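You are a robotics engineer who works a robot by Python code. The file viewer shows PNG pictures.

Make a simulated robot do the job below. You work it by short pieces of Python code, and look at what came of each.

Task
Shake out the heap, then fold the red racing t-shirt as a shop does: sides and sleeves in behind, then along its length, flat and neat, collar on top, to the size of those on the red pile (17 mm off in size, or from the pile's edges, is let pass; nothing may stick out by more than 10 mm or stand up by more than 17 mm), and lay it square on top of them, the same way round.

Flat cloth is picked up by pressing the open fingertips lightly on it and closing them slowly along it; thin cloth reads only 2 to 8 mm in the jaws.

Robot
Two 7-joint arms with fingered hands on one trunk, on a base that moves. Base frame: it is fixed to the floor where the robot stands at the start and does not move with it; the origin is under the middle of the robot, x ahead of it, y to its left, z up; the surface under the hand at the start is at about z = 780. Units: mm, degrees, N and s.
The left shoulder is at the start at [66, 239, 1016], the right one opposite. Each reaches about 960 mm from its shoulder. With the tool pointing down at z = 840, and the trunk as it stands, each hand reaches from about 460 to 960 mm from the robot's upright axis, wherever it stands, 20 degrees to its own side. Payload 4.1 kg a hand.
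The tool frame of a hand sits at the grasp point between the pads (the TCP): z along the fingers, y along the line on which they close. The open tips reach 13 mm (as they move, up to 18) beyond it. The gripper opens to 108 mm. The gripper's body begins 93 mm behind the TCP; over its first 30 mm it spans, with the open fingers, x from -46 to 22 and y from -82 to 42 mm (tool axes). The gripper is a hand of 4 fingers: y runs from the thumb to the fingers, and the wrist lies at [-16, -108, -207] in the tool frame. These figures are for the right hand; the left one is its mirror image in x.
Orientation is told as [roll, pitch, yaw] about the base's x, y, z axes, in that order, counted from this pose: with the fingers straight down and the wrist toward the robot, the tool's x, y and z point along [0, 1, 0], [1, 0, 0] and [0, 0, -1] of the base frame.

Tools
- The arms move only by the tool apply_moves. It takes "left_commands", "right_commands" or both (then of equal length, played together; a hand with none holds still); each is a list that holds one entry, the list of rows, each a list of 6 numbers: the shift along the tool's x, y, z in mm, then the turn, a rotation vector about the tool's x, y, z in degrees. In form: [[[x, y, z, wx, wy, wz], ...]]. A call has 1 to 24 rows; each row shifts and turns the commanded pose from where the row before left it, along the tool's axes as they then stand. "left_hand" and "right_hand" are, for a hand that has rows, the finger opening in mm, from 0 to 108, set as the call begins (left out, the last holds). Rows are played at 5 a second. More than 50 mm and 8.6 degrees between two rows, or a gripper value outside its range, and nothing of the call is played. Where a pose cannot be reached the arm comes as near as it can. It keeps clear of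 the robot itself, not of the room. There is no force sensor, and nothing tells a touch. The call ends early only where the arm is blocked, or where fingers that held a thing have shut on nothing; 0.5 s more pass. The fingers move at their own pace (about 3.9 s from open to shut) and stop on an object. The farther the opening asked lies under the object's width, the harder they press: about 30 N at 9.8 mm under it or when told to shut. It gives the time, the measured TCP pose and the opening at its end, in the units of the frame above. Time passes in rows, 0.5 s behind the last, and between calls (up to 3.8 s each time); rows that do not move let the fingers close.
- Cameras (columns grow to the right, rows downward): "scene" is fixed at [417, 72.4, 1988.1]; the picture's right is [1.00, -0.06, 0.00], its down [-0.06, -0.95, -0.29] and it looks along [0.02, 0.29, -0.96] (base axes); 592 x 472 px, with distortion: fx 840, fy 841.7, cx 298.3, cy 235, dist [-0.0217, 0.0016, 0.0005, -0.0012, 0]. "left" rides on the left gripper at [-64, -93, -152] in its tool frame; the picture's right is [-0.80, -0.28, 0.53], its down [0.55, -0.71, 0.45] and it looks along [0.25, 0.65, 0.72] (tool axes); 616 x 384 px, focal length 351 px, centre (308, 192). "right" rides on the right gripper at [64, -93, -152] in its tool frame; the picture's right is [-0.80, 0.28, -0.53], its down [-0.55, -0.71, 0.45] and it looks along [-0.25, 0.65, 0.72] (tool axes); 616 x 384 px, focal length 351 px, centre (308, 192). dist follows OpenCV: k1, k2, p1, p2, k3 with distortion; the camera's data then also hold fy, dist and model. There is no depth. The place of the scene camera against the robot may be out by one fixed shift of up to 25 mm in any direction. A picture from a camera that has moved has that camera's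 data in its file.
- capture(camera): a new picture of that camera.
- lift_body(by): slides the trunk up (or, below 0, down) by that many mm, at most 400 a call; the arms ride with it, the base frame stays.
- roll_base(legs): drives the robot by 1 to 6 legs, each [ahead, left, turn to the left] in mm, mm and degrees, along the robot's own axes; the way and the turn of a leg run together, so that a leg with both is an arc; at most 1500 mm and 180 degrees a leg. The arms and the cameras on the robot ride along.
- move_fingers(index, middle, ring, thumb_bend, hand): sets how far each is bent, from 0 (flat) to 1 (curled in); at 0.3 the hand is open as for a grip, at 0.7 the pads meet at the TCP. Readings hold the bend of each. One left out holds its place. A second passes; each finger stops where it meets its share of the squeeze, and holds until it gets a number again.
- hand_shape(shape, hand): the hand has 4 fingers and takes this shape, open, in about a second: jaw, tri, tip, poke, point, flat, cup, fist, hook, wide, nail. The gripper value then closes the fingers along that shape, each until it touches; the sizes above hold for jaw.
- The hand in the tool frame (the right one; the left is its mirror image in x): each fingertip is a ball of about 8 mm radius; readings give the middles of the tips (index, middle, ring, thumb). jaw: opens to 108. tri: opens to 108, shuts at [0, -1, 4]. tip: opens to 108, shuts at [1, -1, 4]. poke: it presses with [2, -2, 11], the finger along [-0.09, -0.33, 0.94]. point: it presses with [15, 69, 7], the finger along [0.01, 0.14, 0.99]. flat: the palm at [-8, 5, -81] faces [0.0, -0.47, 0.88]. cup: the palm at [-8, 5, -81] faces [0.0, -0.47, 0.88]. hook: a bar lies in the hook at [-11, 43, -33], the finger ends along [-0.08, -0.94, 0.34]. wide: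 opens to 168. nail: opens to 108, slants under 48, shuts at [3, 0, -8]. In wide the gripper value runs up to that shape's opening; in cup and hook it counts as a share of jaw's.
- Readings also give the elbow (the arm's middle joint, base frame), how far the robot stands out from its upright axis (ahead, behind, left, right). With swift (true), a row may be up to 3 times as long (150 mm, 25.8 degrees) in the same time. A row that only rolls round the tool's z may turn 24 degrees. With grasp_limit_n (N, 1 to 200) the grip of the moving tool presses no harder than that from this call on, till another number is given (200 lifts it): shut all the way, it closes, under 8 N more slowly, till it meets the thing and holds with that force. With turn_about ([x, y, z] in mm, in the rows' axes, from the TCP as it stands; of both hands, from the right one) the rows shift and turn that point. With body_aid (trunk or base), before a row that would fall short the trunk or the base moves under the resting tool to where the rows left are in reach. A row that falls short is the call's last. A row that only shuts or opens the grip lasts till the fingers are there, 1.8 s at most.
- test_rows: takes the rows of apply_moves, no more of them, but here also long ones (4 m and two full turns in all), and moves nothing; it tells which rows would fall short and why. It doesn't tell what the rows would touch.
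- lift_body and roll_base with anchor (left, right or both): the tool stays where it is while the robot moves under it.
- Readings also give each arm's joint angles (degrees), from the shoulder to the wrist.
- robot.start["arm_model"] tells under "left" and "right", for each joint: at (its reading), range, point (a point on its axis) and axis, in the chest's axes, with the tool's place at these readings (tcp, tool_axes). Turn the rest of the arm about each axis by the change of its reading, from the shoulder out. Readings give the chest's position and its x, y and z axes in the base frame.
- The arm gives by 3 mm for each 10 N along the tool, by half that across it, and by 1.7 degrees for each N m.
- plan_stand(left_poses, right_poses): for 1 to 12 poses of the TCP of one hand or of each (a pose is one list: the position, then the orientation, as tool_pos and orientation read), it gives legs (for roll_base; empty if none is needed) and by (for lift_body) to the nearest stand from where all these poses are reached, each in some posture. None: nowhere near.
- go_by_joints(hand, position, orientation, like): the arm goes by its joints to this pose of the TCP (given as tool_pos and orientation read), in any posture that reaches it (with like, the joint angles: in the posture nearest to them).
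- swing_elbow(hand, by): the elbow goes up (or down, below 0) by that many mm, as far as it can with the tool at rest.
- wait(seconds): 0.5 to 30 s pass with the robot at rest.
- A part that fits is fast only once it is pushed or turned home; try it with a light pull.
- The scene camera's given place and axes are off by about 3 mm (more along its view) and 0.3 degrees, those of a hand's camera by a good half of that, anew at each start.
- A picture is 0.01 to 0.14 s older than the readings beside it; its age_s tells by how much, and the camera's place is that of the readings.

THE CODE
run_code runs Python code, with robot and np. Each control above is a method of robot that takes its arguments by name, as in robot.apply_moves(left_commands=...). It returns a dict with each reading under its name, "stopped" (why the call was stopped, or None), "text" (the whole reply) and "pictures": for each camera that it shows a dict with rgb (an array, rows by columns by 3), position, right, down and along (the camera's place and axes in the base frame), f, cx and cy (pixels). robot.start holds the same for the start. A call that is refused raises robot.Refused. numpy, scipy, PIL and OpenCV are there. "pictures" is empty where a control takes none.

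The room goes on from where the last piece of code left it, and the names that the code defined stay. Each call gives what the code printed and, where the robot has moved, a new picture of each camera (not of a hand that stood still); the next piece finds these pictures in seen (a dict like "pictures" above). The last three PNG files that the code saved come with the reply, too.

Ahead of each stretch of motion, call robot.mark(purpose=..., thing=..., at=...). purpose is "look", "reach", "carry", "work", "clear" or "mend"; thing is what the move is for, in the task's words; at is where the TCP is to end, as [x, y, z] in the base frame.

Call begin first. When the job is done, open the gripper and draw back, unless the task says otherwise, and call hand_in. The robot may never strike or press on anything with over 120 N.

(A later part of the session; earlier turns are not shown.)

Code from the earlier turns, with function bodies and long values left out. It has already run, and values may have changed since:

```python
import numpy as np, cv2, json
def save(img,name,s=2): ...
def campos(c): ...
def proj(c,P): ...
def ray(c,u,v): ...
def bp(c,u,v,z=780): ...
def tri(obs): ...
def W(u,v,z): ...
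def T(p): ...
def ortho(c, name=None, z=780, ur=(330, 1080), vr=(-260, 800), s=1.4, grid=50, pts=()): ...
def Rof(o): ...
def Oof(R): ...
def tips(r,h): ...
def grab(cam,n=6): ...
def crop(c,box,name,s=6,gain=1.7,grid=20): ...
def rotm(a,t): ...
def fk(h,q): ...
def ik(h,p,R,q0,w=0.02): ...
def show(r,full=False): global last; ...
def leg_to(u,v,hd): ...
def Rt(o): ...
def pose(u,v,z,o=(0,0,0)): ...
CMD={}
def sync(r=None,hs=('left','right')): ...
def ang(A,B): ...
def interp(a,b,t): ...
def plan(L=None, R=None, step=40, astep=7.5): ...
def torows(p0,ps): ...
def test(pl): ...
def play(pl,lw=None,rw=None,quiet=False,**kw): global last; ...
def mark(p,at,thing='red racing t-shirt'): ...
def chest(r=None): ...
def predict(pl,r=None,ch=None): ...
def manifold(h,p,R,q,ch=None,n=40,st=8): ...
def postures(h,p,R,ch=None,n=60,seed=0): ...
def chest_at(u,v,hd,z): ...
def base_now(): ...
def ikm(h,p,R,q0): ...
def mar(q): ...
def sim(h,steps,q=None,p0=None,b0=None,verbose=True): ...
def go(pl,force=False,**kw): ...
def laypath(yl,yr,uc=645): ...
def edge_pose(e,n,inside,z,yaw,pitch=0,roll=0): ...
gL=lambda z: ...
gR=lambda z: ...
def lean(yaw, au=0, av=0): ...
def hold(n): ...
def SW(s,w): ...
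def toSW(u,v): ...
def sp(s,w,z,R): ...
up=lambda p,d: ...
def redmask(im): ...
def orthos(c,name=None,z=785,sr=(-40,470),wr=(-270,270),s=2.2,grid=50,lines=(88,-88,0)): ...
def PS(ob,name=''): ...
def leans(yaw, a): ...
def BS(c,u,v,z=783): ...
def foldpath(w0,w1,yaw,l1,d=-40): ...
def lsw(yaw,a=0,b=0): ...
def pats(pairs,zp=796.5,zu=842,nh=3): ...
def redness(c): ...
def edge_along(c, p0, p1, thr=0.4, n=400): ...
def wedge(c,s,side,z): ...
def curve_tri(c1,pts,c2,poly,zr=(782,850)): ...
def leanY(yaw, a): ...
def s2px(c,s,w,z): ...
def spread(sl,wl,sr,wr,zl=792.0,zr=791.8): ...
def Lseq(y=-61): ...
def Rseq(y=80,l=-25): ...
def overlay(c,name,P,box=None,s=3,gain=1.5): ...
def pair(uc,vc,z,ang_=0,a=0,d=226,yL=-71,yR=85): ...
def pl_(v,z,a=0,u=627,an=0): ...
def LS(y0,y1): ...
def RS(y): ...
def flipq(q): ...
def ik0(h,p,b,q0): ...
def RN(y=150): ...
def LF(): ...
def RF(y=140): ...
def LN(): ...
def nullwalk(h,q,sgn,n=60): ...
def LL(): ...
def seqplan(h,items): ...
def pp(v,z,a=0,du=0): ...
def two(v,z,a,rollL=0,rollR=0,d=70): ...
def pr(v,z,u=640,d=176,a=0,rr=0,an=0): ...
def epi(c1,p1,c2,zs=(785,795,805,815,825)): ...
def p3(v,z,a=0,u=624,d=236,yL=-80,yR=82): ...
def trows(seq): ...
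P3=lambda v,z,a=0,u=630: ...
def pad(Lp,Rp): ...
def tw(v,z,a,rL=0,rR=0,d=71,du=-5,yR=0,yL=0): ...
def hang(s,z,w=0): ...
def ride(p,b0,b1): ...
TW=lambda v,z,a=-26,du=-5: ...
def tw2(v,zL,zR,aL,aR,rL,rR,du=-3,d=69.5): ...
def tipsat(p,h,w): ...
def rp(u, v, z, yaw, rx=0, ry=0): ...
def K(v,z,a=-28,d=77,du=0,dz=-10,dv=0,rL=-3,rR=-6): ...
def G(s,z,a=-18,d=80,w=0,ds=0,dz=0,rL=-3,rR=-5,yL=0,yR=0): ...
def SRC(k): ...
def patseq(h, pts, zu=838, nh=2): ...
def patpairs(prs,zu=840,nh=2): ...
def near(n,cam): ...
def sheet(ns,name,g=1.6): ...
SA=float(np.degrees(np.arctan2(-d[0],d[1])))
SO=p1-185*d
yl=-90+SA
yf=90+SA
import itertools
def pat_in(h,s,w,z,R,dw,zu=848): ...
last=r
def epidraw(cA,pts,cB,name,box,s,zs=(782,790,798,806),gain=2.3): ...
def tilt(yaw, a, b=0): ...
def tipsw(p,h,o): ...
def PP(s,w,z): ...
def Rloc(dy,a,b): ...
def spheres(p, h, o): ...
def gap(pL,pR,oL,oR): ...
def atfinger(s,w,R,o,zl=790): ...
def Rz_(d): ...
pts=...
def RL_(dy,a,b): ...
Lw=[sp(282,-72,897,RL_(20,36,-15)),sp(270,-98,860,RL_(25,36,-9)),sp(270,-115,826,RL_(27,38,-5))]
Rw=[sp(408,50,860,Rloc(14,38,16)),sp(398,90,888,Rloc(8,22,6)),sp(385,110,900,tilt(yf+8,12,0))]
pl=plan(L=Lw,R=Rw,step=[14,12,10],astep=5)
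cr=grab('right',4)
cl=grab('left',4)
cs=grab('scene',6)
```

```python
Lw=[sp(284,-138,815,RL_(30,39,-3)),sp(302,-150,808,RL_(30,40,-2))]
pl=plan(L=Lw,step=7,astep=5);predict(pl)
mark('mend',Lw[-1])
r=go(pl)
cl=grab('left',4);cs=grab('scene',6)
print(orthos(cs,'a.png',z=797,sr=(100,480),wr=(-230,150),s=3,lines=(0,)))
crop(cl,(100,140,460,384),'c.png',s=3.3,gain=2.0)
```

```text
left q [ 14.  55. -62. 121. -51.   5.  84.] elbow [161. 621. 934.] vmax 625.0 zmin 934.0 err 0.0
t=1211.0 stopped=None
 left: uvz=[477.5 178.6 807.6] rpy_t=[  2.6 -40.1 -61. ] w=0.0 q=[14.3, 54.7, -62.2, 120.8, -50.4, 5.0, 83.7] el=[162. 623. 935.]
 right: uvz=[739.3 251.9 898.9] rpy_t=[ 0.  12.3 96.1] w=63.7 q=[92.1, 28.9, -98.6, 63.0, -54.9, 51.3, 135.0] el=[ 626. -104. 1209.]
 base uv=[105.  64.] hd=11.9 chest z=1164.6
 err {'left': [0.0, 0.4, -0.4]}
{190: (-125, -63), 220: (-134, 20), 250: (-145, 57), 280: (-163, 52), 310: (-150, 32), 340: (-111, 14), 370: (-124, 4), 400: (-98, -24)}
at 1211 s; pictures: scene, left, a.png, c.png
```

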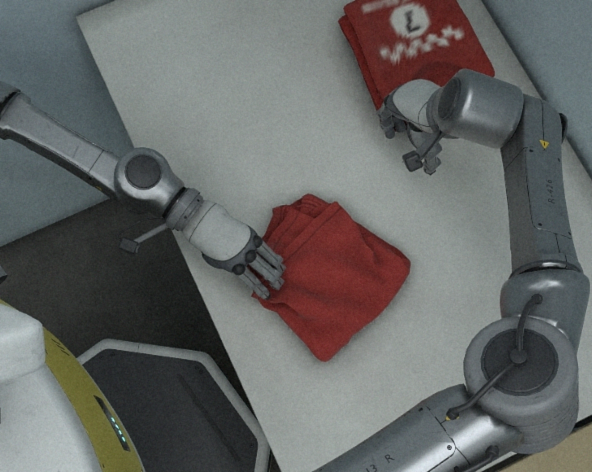

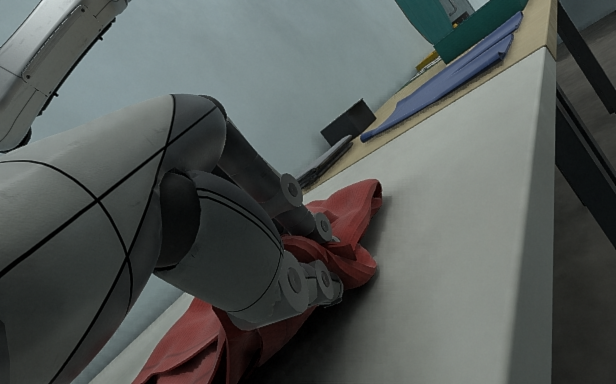

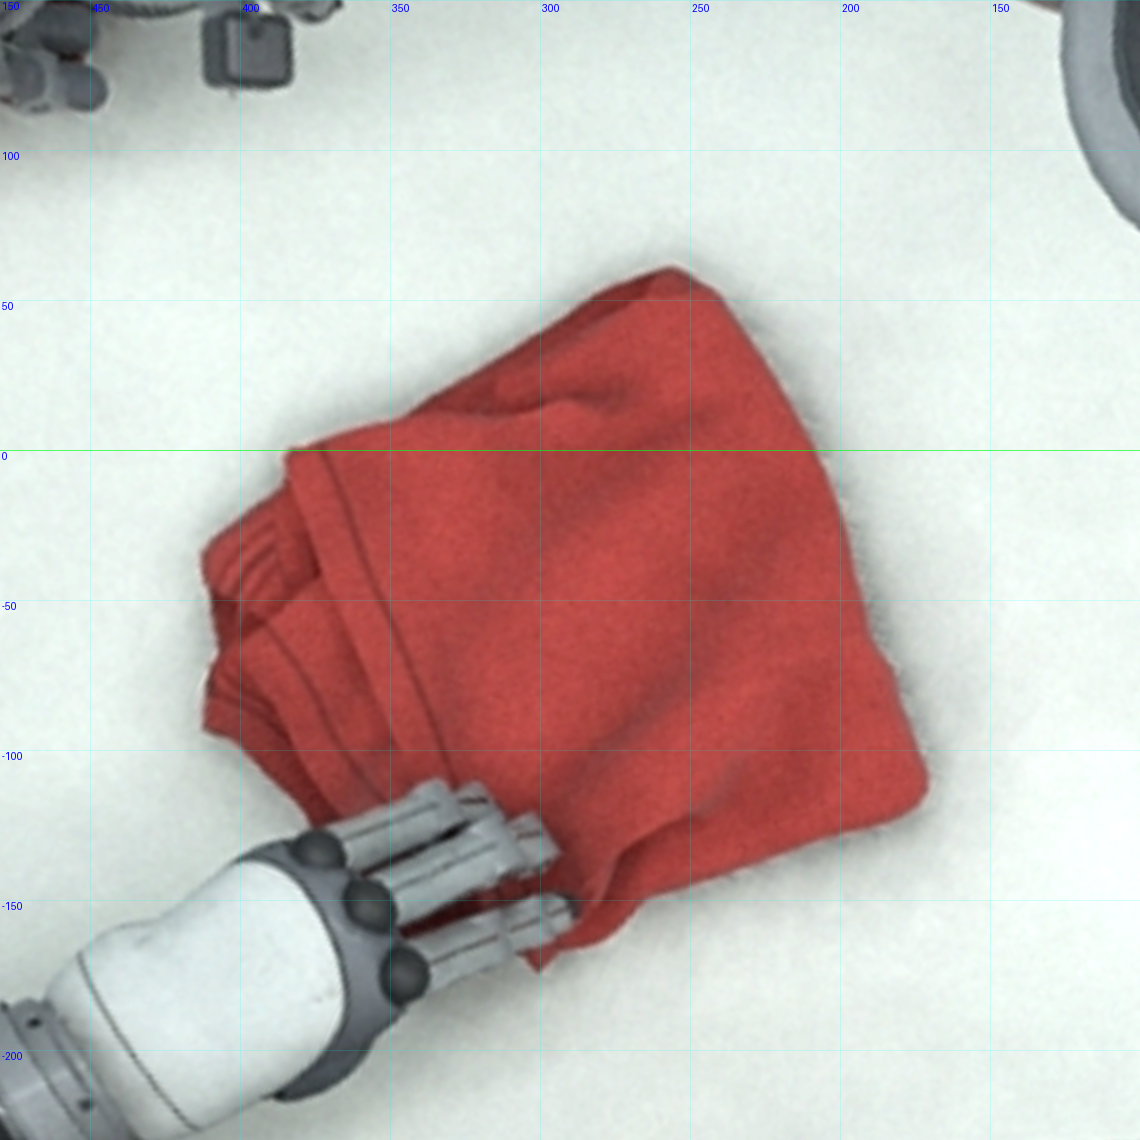

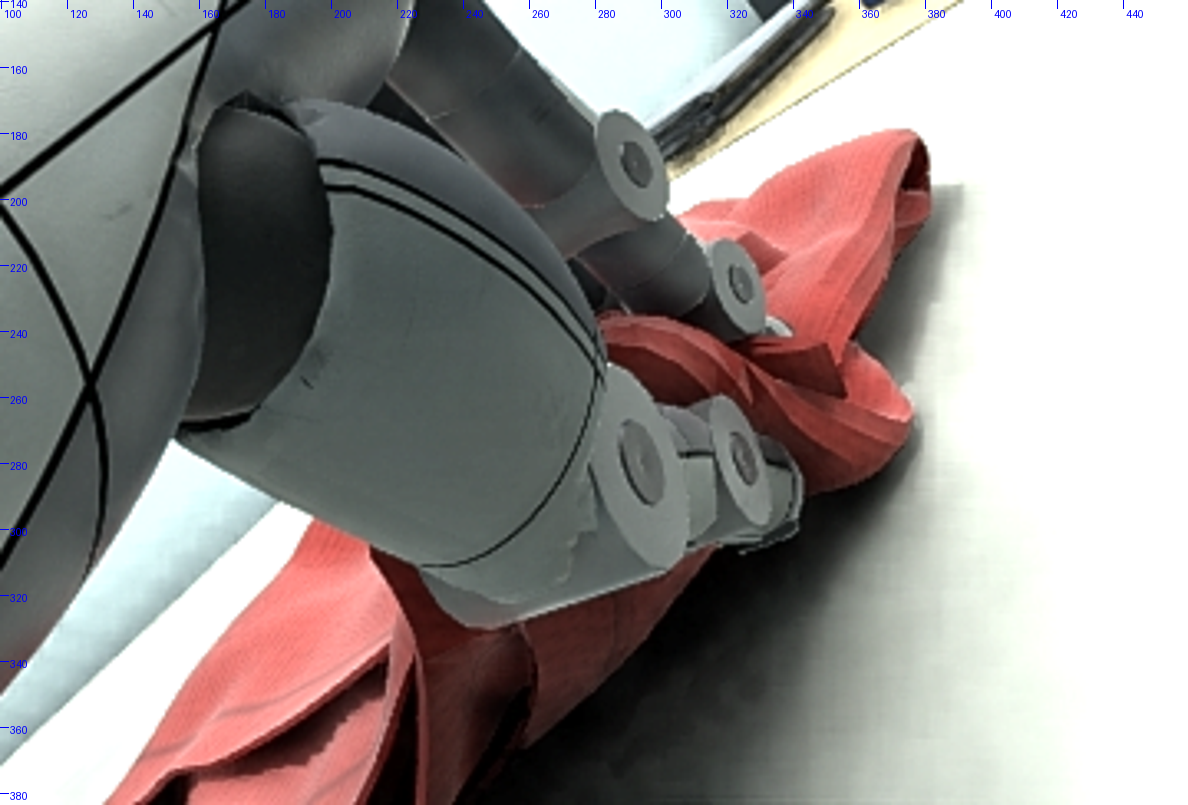

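```python
d_=np.array([np.cos(np.radians(-31)),np.sin(np.radians(-31))]);p0=np.array([302,-150.])
RL0=RL_(30,40,-2)
Lw=[sp(*p0,809,RL0),sp(*p0,810.5,RL0),sp(*p0,812,RL0),sp(*(p0+2*d_),813,RL0),sp(*(p0+5*d_),814,RL0)]+[sp(*(p0+k*d_),z,RL0) for k,z in [(12,814),(22,814),(33,814.5),(45,815),(57,817),(68,823)]]
Lw+=[sp(*(p0+76*d_+[4,8]),838,RL_(29,34,-1)),sp(372,-170,854,RL_(28,27,0)),sp(374,-158,862,RL_(27,20,0))]
predict({'left':Lw})
mark('mend',Lw[-1])
r=go({'left':Lw},lw=50)
cl=grab('left',4);cs=grab('scene',6)
print(orthos(cs,'a.png',z=797,sr=(100,480),wr=(-230,150),s=3,lines=(0,)))
crop(cl,(100,100,460,384),'c.png',s=3.3,gain=2.0)
```

```text
left q [  62.   76. -104.  131.  -41.   -4.  101.] elbow [ 269.  680. 1163.] vmax 687.0 zmin 935.0 err 0.0
t=1214.7 stopped=stopped in row 14 (left hand): the arm was blocked; the commanded pose is now the measured one
 left: uvz=[450.1 245.8 839.5] rpy_t=[  0.8 -32.7 -60.9] w=50.4 q=[17.0, 70.3, -60.9, 127.6, -51.9, 8.2, 94.5] el=[ 146.  674. 1026.]
 right: uvz=[739.5 251.8 898.8] rpy_t=[ 0.  12.3 96.1] w=63.7 q=[92.1, 28.9, -98.6, 62.9, -54.9, 51.3, 135.0] el=[ 626. -104. 1209.]
 base uv=[105.  64.] hd=11.9 chest z=1164.8
{190: (-125, -53), 220: (-134, 22), 250: (-146, 57), 280: (-165, 52), 310: (-178, 32), 340: (-189, 14), 370: (-133, 4), 400: (-99, -24)}
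at 1215 s; pictures: scene, left, a.png, c.png
```

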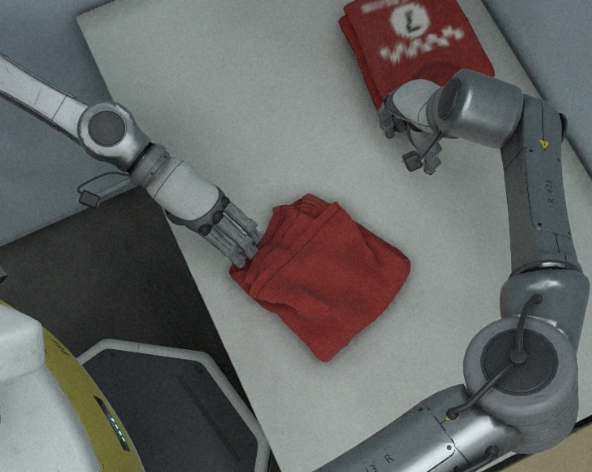

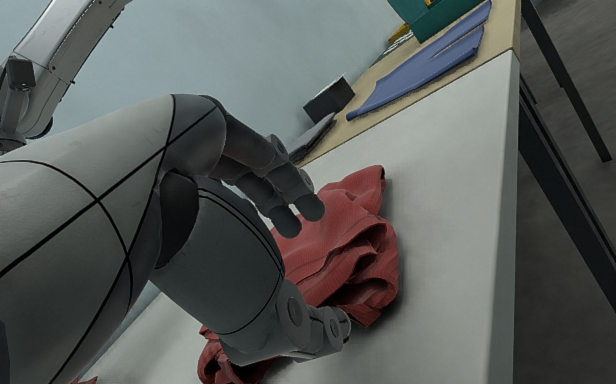

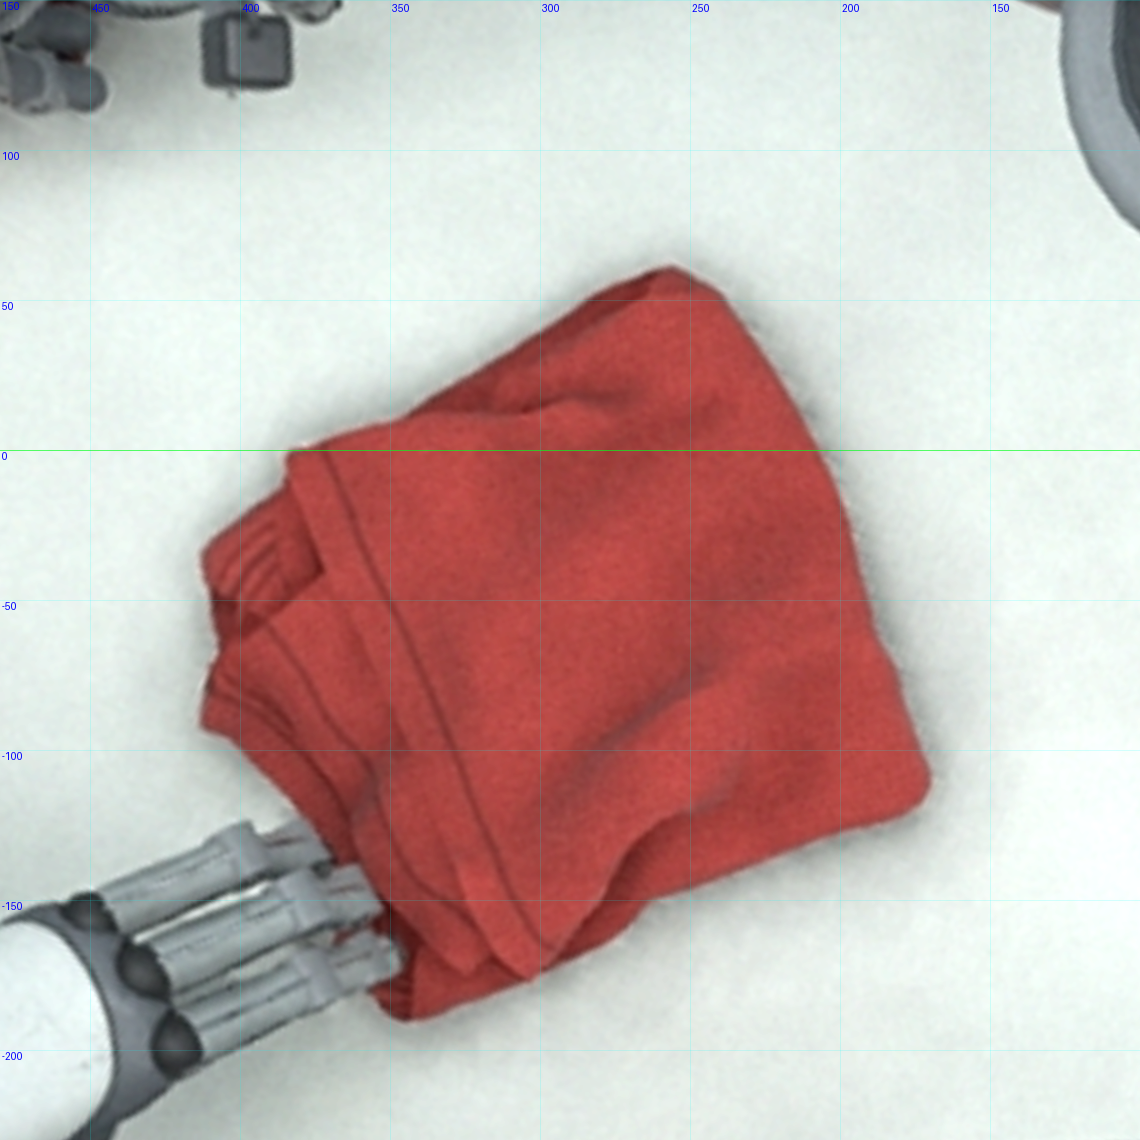

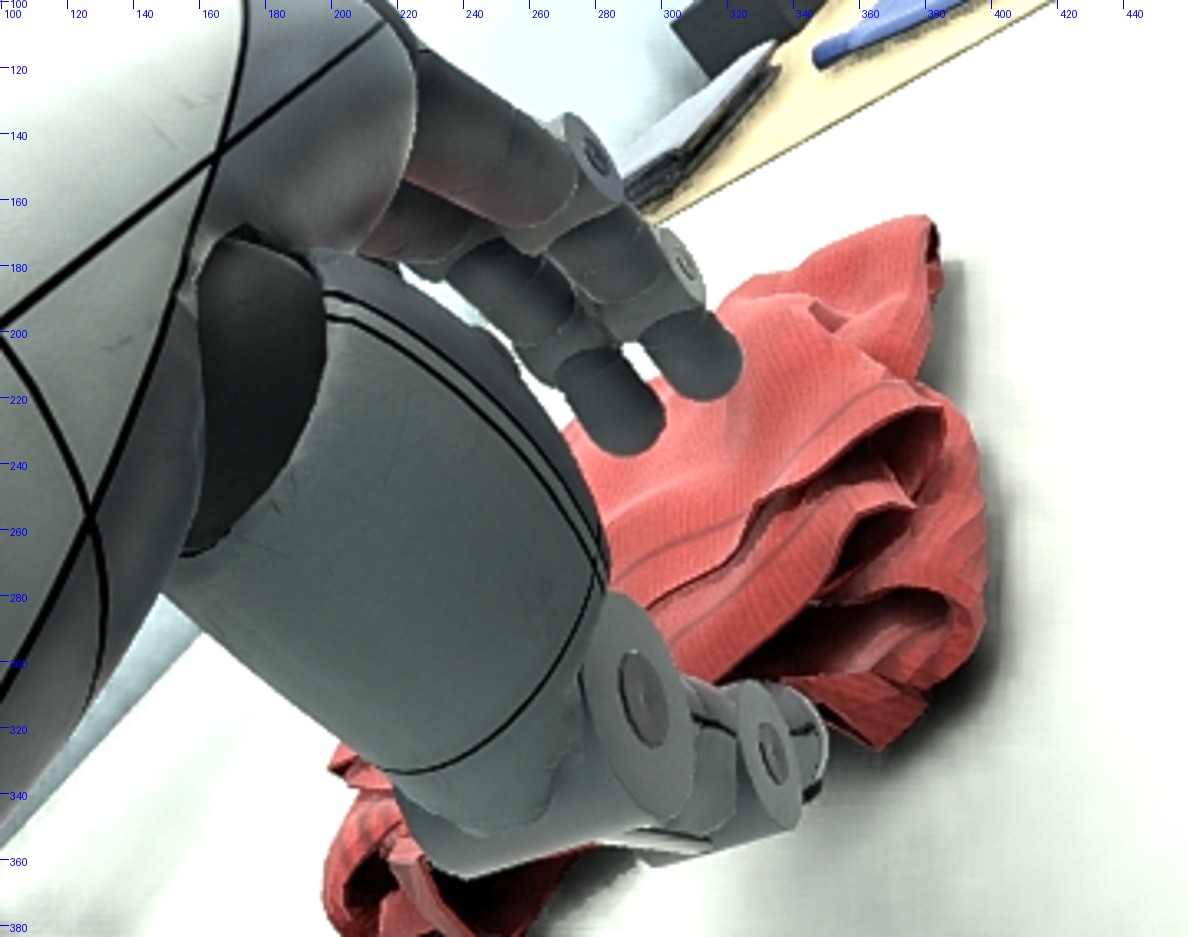

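```python
print(r['text'][:900])
def go(pl,force=False,vlim=662,**kw):
    n=len(next(iter(pl.values())));idx=np.unique(np.linspace(0,n-1,min(n,24)).round().astype(int))
    t=robot.test_rows(**{h+'_commands':[torows(CMD[h],[pl[h][i] for i in idx])] for h in pl})
    if 'every row is in reach' not in t['text'] and not force:
        print('NOT PLAYED:',t['text']);raise RuntimeError('short')
    if 'left' in pl:
        c,A=chest(last);q=np.array(last['left_joint angles'],float);v0=T(last['left_elbow'])[1];vm=-1e9
        for p,R in pl['left']:
            q,e=ik('left',A.T@(p-c),A.T@R,q);vm=max(vm,T(c+A@fk('left',q)[2][3])[1])
        if vm>max(vlim,v0+1): raise RuntimeError(f'elbow would reach v={vm:.0f}')
    return play(pl,**kw)
# new frame on the packet
old=dict(nearSh=SW(348,-189),farTip=SW(412,-90),farSh=SW(412,-33),nearFold=SW(172,-113),farFold=SW(255,60),midFold=SW(198,-25),backHemFar=SW(404,-64),backHemNear=SW(322,-173),frontFar=SW(384,-1),frontNear=SW(303,-176),midBand=SW(378,-120))
p1=(old['nearFold']+old['farFold'])/2;p2=(old['nearSh']+old['farSh'])/2;d=(p2-p1)/np.linalg.norm(p2-p1)
SO0,SA0=SO.copy(),SA
SA=float(np.degrees(np.arctan2(-d[0],d[1])));SO=p1-185*d;yl=-90+SA;yf=90+SA
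print(SO,SA);print({k:toSW(*v).round(0).tolist() for k,v in old.items()})
print(orthos(cs,'a.png',z=797,sr=(130,450),wr=(-130,130),s=3.6,lines=(88,-88,0)))
```

```text
clock: 1214.7
left_tool_pos: [325.3, 396.5, 839.5]
left_orientation: [0.8, -32.7, -38.9]
left_gripper_width: 50.4
left_shape: jaw
left_bend: [0.51, 0.51, 0.51, 0.51]
left_fingertips: [[-9.0, 33.4, 4.6], [9.3, 32.8, 5.7], [27.8, 33.3, -0.3], [2.8, -34.1, 3.6]]
left_joint angles: [17.0, 70.3, -60.9, 127.6, -51.9, 8.2, 94.5]
left_elbow: [-117.0, 680.0, 1026.0]
right_tool_pos: [591.3, 510.5, 898.8]
right_orientation: [0.0, 12.3, 118.1]
right_gripper_width: 63.7
right_shape: jaw
right_bend: [0.46, 0.46, 0.47, 0.47]
right_fingertips: [[7.3, 38.6, 4.1], [-10.3, 40.1, 5.3], [-28.3, 39.9, -0.2], [-4.7, -40.0, 3.0]]
right_joint angles: [92.1, 28.9, -98.6, 62.9, -54.9, 51.3, 135.0]
right_elbow: [619.0, 138.0, 1209.0]
left joints allow a turn about the tool's z of: [220.0, -50.0]
trunk travel left (down, up): [-672.0, 268.0]
robot x, y, heading: [73.7, 99.1, 33.9]
stands out: [770.0, 290.0, 660.0, 3
[675.80298282 -82.25008046] 24.925715986225683
{'nearSh': [378.0, -84.0], 'farTip': [391.0, 33.0], 'farSh': [365.0, 84.0], 'nearFold': [187.0, -96.0], 'farFold': [183.0, 96.0], 'midFold': [170.0, -6.0], 'backHemFar': [372.0, 53.0], 'backHemNear': [348.0, -82.0], 'frontFar': [326.0, 100.0], 'frontNear': [332.0, -93.0], 'midBand': [374.0, -9.0]}
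{190: (-99, 99), 220: (-96, 99), 250: (-92, 96), 280: (-88, 94), 310: (-93, 98), 340: (-92, 89), 370: (-88, 68)}
at 1215 s; pictures: a.png
```

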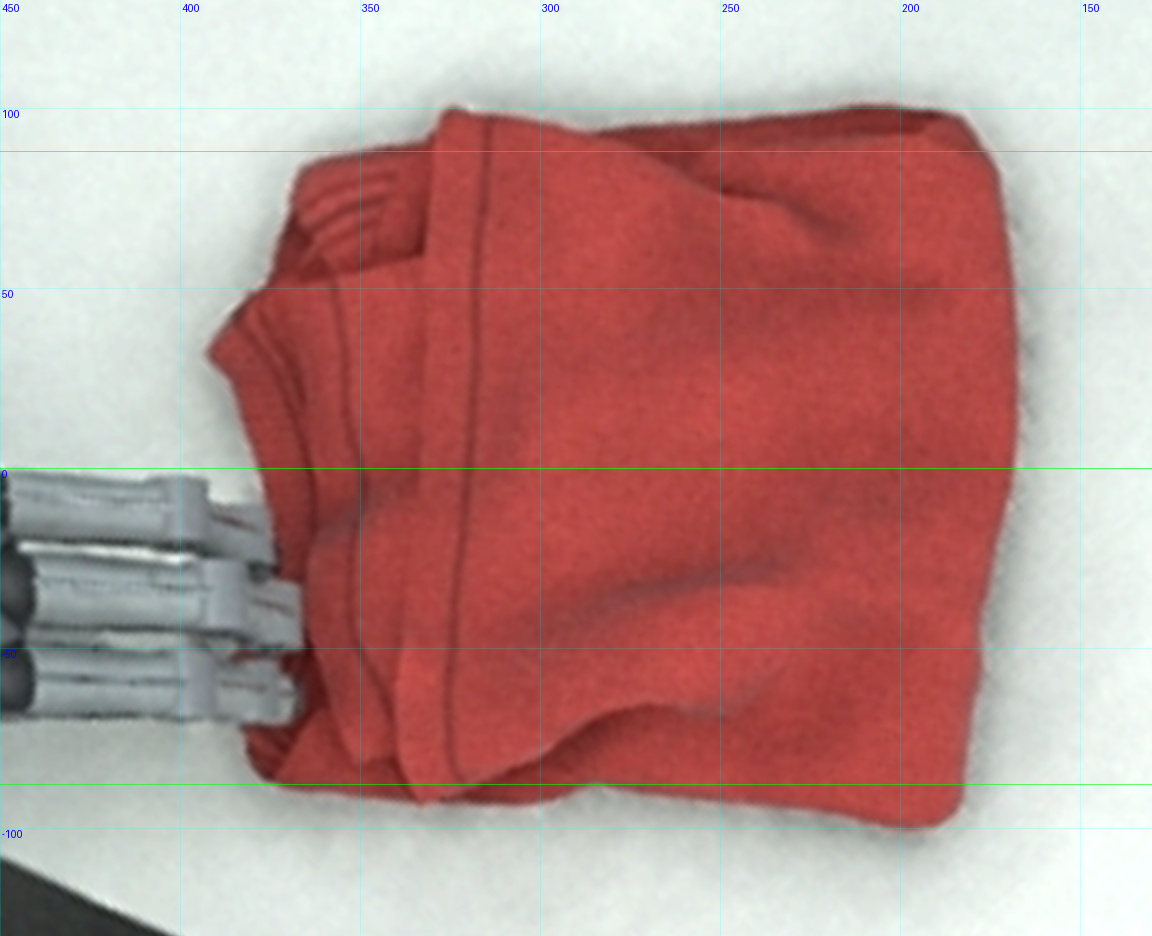

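```python
ortho(cs,'a.png',z=833,ur=(720,980),vr=(270,560),s=4,grid=20)
b0=base_now()
def seqs():
    Ls=[sp(380,-62,850,tilt(yl,35)),sp(345,-62,820,tilt(yl,35)),sp(200,-62,930,tilt(yl,5)),sp(50,-60,815,tilt(yl,-18)),sp(260,30,860,tilt(yl+45,0)),sp(260,30,800,lean(SA-20)),sp(150,-40,850,tilt(yl,0)),sp(20,-55,793,tilt(yl,0)),sp(170,-60,920,tilt(yl,6)),sp(295,-65,820,tilt(yl,25)),sp(380,-12,793,tilt(yl,0)),sp(345,-12,870,tilt(yl+15,20,-20)),sp(420,-50,840,tilt(yl+10,44,-10)),sp(330,-62,822,tilt(yl,44,-5)),sp(206,-65,1000,tilt(yl,0))]
    Rs=[sp(345,55,850,tilt(yf,10)),sp(340,55,810,tilt(yf,10)),sp(200,55,930,tilt(yf,0)),sp(50,55,815,tilt(yf,-15)),sp(110,35,850,lean(yf+35)),sp(110,35,800,lean(yf+65)),sp(60,50,850,lean(yf+30)),sp(20,55,793,tilt(yf,-2)),sp(170,55,920,tilt(yf,6)),sp(300,50,820,tilt(yf,20)),sp(405,58,860,tilt(yf,44,8)),sp(328,56,822,tilt(yf,44,8)),sp(305,55,870,tilt(yf,42,15)),sp(206,58,1000,tilt(yf,0))]
    return Ls,Rs
Ls,Rs=seqs()
for b in itertools.product([100],[-10,-70,-130],[16,24,32],[1165,1235]):
    o=[]
    for h,S_ in (('left',Ls),('right',Rs)):
        q,res=sim(h,[(p,None) for p in S_],p0=ride(CMD[h],b0,b),b0=b,verbose=False)
        res=np.array(res);o+=[float(res[:,0].max().round(1)),float(res[:,1].max().round(0)),int(res[:,2].min()),int(res[:,2].argmin())]
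    print(b,o)
```

```text
(100, -10, 16, 1165) [7.4, 596.0, 0, 4, 0.0, 75.0, 13, 10]
(100, -10, 16, 1235) [0.0, 593.0, 0, 4, 0.0, 84.0, 8, 10]
(100, -10, 24, 1165) [18.6, 591.0, 0, 4, 0.0, 76.0, 22, 10]
(100, -10, 24, 1235) [11.9, 590.0, 0, 4, 0.0, 84.0, 22, 10]
(100, -10, 32, 1165) [32.1, 585.0, 0, 4, 0.0, 82.0, 16, 10]
(100, -10, 32, 1235) [0.0, 582.0, 0, 4, 0.0, 90.0, 17, 10]
(100, -70, 16, 1165) [0.0, 562.0, 0, 3, 18.0, 57.0, 0, 10]
(100, -70, 16, 1235) [44.8, 531.0, 0, 3, 30.0, 49.0, 0, 11]
(100, -70, 24, 1165) [0.0, 557.0, 0, 4, 0.0, 74.0, 11, 10]
(100, -70, 24, 1235) [0.0, 545.0, 0, 4, 3.8, 76.0, 0, 10]
(100, -70, 32, 1165) [0.0, 547.0, 0, 4, 0.0, 72.0, 20, 9]
(100, -70, 32, 1235) [0.0, 533.0, 0, 4, 0.0, 79.0, 22, 9]
(100, -130, 16, 1165) [22.5, 491.0, 0, 14, 61.8, 2.0, 0, 10]
(100, -130, 16, 1235) [20.5, 480.0, 0, 3, 73.4, -6.0, 0, 10]
(100, -130, 24, 1165) [0.0, 502.0, 0, 4, 35.6, 30.0, 0, 10]
(100, -130, 24, 1235) [0.0, 491.0, 0, 4, 45.8, 23.0, 0, 10]
(100, -130, 32, 1165) [0.0, 492.0, 0, 4, 9.7, 58.0, 0, 10]
(100, -130, 32, 1235) [0.0, 479.0, 0, 4, 20.4, 51.0, 0, 11]
at 1215 s; pictures: a.png
```

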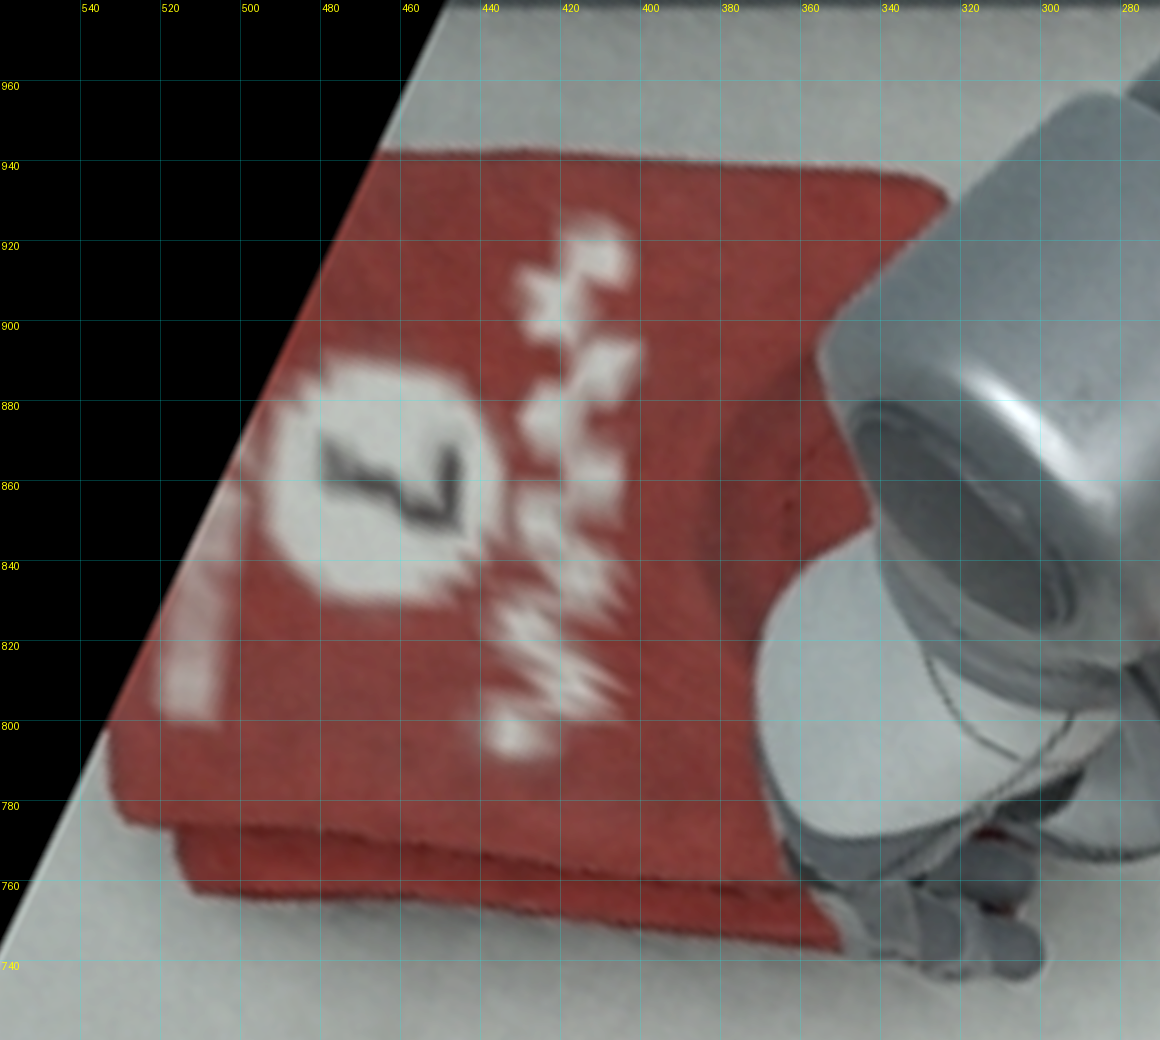

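```python
import inspect
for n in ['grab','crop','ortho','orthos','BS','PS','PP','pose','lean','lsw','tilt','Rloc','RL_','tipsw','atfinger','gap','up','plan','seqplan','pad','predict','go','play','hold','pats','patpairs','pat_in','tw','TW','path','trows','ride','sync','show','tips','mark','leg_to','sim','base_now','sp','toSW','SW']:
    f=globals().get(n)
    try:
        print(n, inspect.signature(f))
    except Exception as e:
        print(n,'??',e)
print(CMD)
print(base_now())
```

```text
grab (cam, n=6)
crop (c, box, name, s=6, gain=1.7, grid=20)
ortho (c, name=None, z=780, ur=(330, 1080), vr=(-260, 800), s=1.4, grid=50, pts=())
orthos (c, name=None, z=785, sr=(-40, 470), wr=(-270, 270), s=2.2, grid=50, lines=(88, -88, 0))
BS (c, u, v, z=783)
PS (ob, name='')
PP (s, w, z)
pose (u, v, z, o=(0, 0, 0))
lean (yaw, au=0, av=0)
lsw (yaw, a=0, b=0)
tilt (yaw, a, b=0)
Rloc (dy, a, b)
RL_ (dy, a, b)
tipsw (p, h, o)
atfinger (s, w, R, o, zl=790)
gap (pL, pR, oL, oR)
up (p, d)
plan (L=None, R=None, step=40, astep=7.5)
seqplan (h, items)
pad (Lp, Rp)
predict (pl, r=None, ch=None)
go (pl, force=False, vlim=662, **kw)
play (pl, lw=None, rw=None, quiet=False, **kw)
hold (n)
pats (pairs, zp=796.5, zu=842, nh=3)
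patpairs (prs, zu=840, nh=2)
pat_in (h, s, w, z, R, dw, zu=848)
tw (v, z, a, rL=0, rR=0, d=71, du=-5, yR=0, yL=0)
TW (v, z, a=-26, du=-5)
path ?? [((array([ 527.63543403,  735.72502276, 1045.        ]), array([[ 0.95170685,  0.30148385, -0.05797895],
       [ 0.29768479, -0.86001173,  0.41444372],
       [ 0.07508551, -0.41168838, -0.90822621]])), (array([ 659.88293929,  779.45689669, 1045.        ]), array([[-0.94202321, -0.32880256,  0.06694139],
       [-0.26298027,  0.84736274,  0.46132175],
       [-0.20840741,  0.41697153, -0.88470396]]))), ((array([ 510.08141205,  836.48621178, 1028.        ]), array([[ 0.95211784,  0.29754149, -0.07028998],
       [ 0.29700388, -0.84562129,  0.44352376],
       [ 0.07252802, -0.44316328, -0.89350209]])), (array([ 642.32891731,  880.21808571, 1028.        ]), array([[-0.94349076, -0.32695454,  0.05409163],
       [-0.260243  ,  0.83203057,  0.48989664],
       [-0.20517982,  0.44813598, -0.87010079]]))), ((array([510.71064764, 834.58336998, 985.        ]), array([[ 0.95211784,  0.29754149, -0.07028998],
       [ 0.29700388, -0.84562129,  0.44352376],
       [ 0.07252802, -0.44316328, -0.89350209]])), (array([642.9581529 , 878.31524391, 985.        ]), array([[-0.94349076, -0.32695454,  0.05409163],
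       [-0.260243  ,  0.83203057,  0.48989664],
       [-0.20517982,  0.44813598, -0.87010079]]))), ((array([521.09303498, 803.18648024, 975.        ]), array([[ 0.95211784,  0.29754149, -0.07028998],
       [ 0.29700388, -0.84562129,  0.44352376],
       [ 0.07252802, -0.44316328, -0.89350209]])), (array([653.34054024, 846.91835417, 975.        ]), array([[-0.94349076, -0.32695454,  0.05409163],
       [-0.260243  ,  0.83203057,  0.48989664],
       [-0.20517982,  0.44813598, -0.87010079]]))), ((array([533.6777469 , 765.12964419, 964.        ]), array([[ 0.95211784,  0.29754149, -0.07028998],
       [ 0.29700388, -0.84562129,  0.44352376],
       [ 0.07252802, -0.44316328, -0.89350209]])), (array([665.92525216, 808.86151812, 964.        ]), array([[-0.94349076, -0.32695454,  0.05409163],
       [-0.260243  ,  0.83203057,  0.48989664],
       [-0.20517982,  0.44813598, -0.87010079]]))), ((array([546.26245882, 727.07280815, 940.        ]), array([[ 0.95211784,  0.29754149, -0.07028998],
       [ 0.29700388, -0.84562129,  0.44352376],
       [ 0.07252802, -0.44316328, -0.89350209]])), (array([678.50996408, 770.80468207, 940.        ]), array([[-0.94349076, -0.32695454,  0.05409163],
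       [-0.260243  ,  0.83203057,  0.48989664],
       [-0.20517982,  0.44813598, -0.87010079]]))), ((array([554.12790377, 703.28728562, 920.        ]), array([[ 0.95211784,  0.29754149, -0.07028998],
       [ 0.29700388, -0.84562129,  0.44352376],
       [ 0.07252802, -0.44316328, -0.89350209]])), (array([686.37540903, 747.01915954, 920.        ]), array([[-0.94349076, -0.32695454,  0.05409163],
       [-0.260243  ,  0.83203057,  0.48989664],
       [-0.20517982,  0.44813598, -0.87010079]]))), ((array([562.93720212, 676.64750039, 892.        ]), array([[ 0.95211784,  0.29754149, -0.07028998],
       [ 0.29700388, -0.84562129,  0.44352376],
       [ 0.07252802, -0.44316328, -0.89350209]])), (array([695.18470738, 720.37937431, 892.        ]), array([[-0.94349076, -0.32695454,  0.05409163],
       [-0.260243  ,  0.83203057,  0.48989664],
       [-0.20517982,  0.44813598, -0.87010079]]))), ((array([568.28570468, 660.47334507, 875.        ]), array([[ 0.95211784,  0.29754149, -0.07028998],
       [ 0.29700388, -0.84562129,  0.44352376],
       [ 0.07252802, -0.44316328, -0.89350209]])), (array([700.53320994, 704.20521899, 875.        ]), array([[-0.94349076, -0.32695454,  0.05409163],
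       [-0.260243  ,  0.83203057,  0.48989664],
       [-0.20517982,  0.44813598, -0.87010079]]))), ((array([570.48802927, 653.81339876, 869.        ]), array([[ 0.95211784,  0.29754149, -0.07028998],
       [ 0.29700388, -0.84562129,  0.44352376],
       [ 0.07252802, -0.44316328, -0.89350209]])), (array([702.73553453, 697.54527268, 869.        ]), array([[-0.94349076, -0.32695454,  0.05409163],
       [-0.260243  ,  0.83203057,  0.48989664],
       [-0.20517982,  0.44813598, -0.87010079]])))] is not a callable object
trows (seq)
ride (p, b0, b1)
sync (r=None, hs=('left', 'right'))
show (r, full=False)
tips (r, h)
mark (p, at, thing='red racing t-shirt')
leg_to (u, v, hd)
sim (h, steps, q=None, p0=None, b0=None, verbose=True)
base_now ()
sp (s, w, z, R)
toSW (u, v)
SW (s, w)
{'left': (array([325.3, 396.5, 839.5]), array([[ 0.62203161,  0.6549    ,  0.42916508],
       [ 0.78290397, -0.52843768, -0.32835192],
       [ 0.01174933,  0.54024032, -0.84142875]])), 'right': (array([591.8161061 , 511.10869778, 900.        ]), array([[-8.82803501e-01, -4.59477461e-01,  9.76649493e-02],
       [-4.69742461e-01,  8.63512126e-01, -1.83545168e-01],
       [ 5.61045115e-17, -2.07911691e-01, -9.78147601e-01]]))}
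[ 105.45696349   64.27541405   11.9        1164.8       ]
at 1215 s; pictures: none, as the robot has not moved
```

```python
import types
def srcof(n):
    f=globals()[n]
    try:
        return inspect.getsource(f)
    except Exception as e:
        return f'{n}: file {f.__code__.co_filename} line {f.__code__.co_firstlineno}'
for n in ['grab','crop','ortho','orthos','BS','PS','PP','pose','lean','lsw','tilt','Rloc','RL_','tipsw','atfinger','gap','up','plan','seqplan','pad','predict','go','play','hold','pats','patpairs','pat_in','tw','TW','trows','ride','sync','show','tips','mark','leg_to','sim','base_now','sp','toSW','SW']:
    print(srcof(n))
```

```text
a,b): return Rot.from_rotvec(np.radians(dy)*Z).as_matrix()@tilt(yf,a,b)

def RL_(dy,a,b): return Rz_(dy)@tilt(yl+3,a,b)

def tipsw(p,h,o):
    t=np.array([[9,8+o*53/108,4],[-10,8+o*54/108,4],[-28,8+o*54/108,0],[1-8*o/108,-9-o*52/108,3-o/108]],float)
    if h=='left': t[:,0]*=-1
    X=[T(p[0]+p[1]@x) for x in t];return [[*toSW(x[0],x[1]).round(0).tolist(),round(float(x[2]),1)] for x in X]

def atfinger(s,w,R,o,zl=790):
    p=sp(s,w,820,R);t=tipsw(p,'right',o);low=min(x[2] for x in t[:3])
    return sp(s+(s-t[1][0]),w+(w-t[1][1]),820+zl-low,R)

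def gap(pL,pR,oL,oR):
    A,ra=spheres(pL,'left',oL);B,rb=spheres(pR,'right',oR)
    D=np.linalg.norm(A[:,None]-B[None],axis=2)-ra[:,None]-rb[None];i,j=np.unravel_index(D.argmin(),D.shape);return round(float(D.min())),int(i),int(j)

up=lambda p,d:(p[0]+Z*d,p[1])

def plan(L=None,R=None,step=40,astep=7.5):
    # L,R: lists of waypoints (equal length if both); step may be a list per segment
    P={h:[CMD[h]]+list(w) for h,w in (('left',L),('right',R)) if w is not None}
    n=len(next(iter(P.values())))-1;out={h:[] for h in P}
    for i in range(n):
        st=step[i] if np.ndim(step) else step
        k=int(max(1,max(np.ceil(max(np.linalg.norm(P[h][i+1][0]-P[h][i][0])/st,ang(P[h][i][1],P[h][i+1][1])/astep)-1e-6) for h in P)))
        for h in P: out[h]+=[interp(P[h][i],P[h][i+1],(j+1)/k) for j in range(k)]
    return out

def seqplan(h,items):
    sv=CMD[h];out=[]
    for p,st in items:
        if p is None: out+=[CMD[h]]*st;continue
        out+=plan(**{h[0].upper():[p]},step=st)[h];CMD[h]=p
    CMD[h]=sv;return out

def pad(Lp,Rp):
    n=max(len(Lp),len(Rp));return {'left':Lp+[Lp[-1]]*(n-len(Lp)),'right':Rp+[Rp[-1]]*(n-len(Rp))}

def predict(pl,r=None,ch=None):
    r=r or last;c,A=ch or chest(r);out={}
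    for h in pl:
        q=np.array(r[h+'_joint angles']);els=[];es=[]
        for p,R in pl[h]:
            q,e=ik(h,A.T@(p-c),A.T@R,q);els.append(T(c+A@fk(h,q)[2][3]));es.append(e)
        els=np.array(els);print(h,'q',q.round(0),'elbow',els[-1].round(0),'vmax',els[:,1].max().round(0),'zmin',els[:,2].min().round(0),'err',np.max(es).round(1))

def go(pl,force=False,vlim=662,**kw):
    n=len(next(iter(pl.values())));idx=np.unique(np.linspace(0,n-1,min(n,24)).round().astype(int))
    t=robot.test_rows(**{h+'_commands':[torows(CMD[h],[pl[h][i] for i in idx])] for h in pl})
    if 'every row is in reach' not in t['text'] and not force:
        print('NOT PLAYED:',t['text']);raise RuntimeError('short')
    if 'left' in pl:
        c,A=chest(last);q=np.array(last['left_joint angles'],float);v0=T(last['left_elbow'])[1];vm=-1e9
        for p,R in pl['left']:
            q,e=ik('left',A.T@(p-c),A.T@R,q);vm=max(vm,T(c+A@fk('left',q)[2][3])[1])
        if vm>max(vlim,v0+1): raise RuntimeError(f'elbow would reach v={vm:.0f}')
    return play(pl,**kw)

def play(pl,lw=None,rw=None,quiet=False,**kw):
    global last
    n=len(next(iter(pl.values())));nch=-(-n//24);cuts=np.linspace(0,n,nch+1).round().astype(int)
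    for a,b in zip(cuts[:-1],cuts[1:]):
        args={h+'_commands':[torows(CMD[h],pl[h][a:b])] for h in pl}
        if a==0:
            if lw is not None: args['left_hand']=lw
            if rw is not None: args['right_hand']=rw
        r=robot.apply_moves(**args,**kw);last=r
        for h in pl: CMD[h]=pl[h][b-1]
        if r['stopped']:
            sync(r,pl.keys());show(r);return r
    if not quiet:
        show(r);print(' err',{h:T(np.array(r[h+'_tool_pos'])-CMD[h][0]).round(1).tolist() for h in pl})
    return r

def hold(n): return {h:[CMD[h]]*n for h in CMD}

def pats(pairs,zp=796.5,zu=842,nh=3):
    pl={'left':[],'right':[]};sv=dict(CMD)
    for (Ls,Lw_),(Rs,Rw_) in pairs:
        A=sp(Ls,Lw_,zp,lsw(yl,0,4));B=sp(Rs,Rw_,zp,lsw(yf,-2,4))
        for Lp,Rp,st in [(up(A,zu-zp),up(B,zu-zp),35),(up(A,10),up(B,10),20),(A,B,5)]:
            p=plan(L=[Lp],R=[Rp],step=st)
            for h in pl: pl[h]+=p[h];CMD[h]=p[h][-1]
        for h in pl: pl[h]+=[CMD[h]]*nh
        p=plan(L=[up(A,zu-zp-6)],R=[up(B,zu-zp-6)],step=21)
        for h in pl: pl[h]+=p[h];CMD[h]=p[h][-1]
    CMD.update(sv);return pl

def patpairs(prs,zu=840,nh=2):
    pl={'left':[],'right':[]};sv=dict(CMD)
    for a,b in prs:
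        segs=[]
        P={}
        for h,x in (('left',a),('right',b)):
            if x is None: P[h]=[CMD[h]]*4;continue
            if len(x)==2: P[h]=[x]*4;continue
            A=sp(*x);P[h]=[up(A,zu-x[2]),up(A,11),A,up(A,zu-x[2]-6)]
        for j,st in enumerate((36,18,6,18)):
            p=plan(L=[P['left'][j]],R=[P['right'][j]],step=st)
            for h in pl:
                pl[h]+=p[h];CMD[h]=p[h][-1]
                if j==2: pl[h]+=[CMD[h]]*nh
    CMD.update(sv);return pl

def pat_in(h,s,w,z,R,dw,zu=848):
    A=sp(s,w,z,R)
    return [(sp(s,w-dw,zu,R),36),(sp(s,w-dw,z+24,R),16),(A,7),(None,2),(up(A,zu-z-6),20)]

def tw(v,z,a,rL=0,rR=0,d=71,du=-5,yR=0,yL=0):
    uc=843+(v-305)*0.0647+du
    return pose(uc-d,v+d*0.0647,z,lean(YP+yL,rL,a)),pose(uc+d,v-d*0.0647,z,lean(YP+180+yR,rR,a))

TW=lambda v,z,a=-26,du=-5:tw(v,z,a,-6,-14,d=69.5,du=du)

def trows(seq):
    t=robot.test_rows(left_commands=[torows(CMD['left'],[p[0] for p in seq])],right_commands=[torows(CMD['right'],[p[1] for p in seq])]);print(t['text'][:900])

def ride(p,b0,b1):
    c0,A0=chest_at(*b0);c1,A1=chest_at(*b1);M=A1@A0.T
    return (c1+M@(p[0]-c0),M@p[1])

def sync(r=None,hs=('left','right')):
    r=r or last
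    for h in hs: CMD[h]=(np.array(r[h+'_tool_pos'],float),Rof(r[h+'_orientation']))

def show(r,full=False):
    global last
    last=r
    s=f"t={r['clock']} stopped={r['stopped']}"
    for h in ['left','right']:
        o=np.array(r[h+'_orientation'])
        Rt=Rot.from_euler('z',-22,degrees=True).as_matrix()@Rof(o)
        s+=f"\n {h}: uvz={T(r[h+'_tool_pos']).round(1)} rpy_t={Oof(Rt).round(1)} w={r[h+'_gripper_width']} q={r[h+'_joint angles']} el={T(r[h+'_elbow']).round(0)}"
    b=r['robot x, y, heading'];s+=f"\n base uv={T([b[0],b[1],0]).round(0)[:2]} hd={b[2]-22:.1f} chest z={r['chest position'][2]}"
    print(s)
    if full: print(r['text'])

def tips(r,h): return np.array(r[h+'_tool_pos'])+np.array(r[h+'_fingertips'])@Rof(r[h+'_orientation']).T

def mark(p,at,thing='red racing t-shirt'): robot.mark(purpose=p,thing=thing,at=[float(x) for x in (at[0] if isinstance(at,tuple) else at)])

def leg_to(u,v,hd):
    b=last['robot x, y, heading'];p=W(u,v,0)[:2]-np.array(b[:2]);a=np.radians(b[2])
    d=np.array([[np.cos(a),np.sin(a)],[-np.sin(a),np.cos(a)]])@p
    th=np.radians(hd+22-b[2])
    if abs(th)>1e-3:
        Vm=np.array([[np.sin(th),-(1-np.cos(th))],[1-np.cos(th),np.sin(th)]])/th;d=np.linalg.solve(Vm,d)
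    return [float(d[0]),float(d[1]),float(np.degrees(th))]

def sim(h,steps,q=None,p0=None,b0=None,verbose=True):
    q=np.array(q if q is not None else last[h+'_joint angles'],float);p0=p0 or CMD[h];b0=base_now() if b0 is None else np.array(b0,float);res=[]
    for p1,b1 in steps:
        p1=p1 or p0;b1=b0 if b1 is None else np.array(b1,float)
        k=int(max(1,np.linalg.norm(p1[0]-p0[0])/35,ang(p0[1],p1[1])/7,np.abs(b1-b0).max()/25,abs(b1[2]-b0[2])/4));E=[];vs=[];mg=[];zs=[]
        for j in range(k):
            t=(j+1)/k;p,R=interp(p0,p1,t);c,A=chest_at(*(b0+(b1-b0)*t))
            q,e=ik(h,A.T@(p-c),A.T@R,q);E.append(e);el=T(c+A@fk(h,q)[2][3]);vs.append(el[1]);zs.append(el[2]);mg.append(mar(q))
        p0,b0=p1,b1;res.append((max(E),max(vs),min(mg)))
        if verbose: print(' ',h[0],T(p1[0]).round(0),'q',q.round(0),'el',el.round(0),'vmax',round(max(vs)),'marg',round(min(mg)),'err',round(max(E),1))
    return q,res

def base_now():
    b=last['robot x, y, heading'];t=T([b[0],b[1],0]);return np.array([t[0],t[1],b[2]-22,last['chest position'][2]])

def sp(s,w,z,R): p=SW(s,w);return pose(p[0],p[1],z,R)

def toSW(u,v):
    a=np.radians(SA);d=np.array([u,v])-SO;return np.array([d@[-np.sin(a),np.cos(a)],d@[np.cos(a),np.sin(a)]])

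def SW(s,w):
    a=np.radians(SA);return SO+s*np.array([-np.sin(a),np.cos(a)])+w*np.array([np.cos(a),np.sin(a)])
at 1215 s; pictures: none, as the robot has not moved
```

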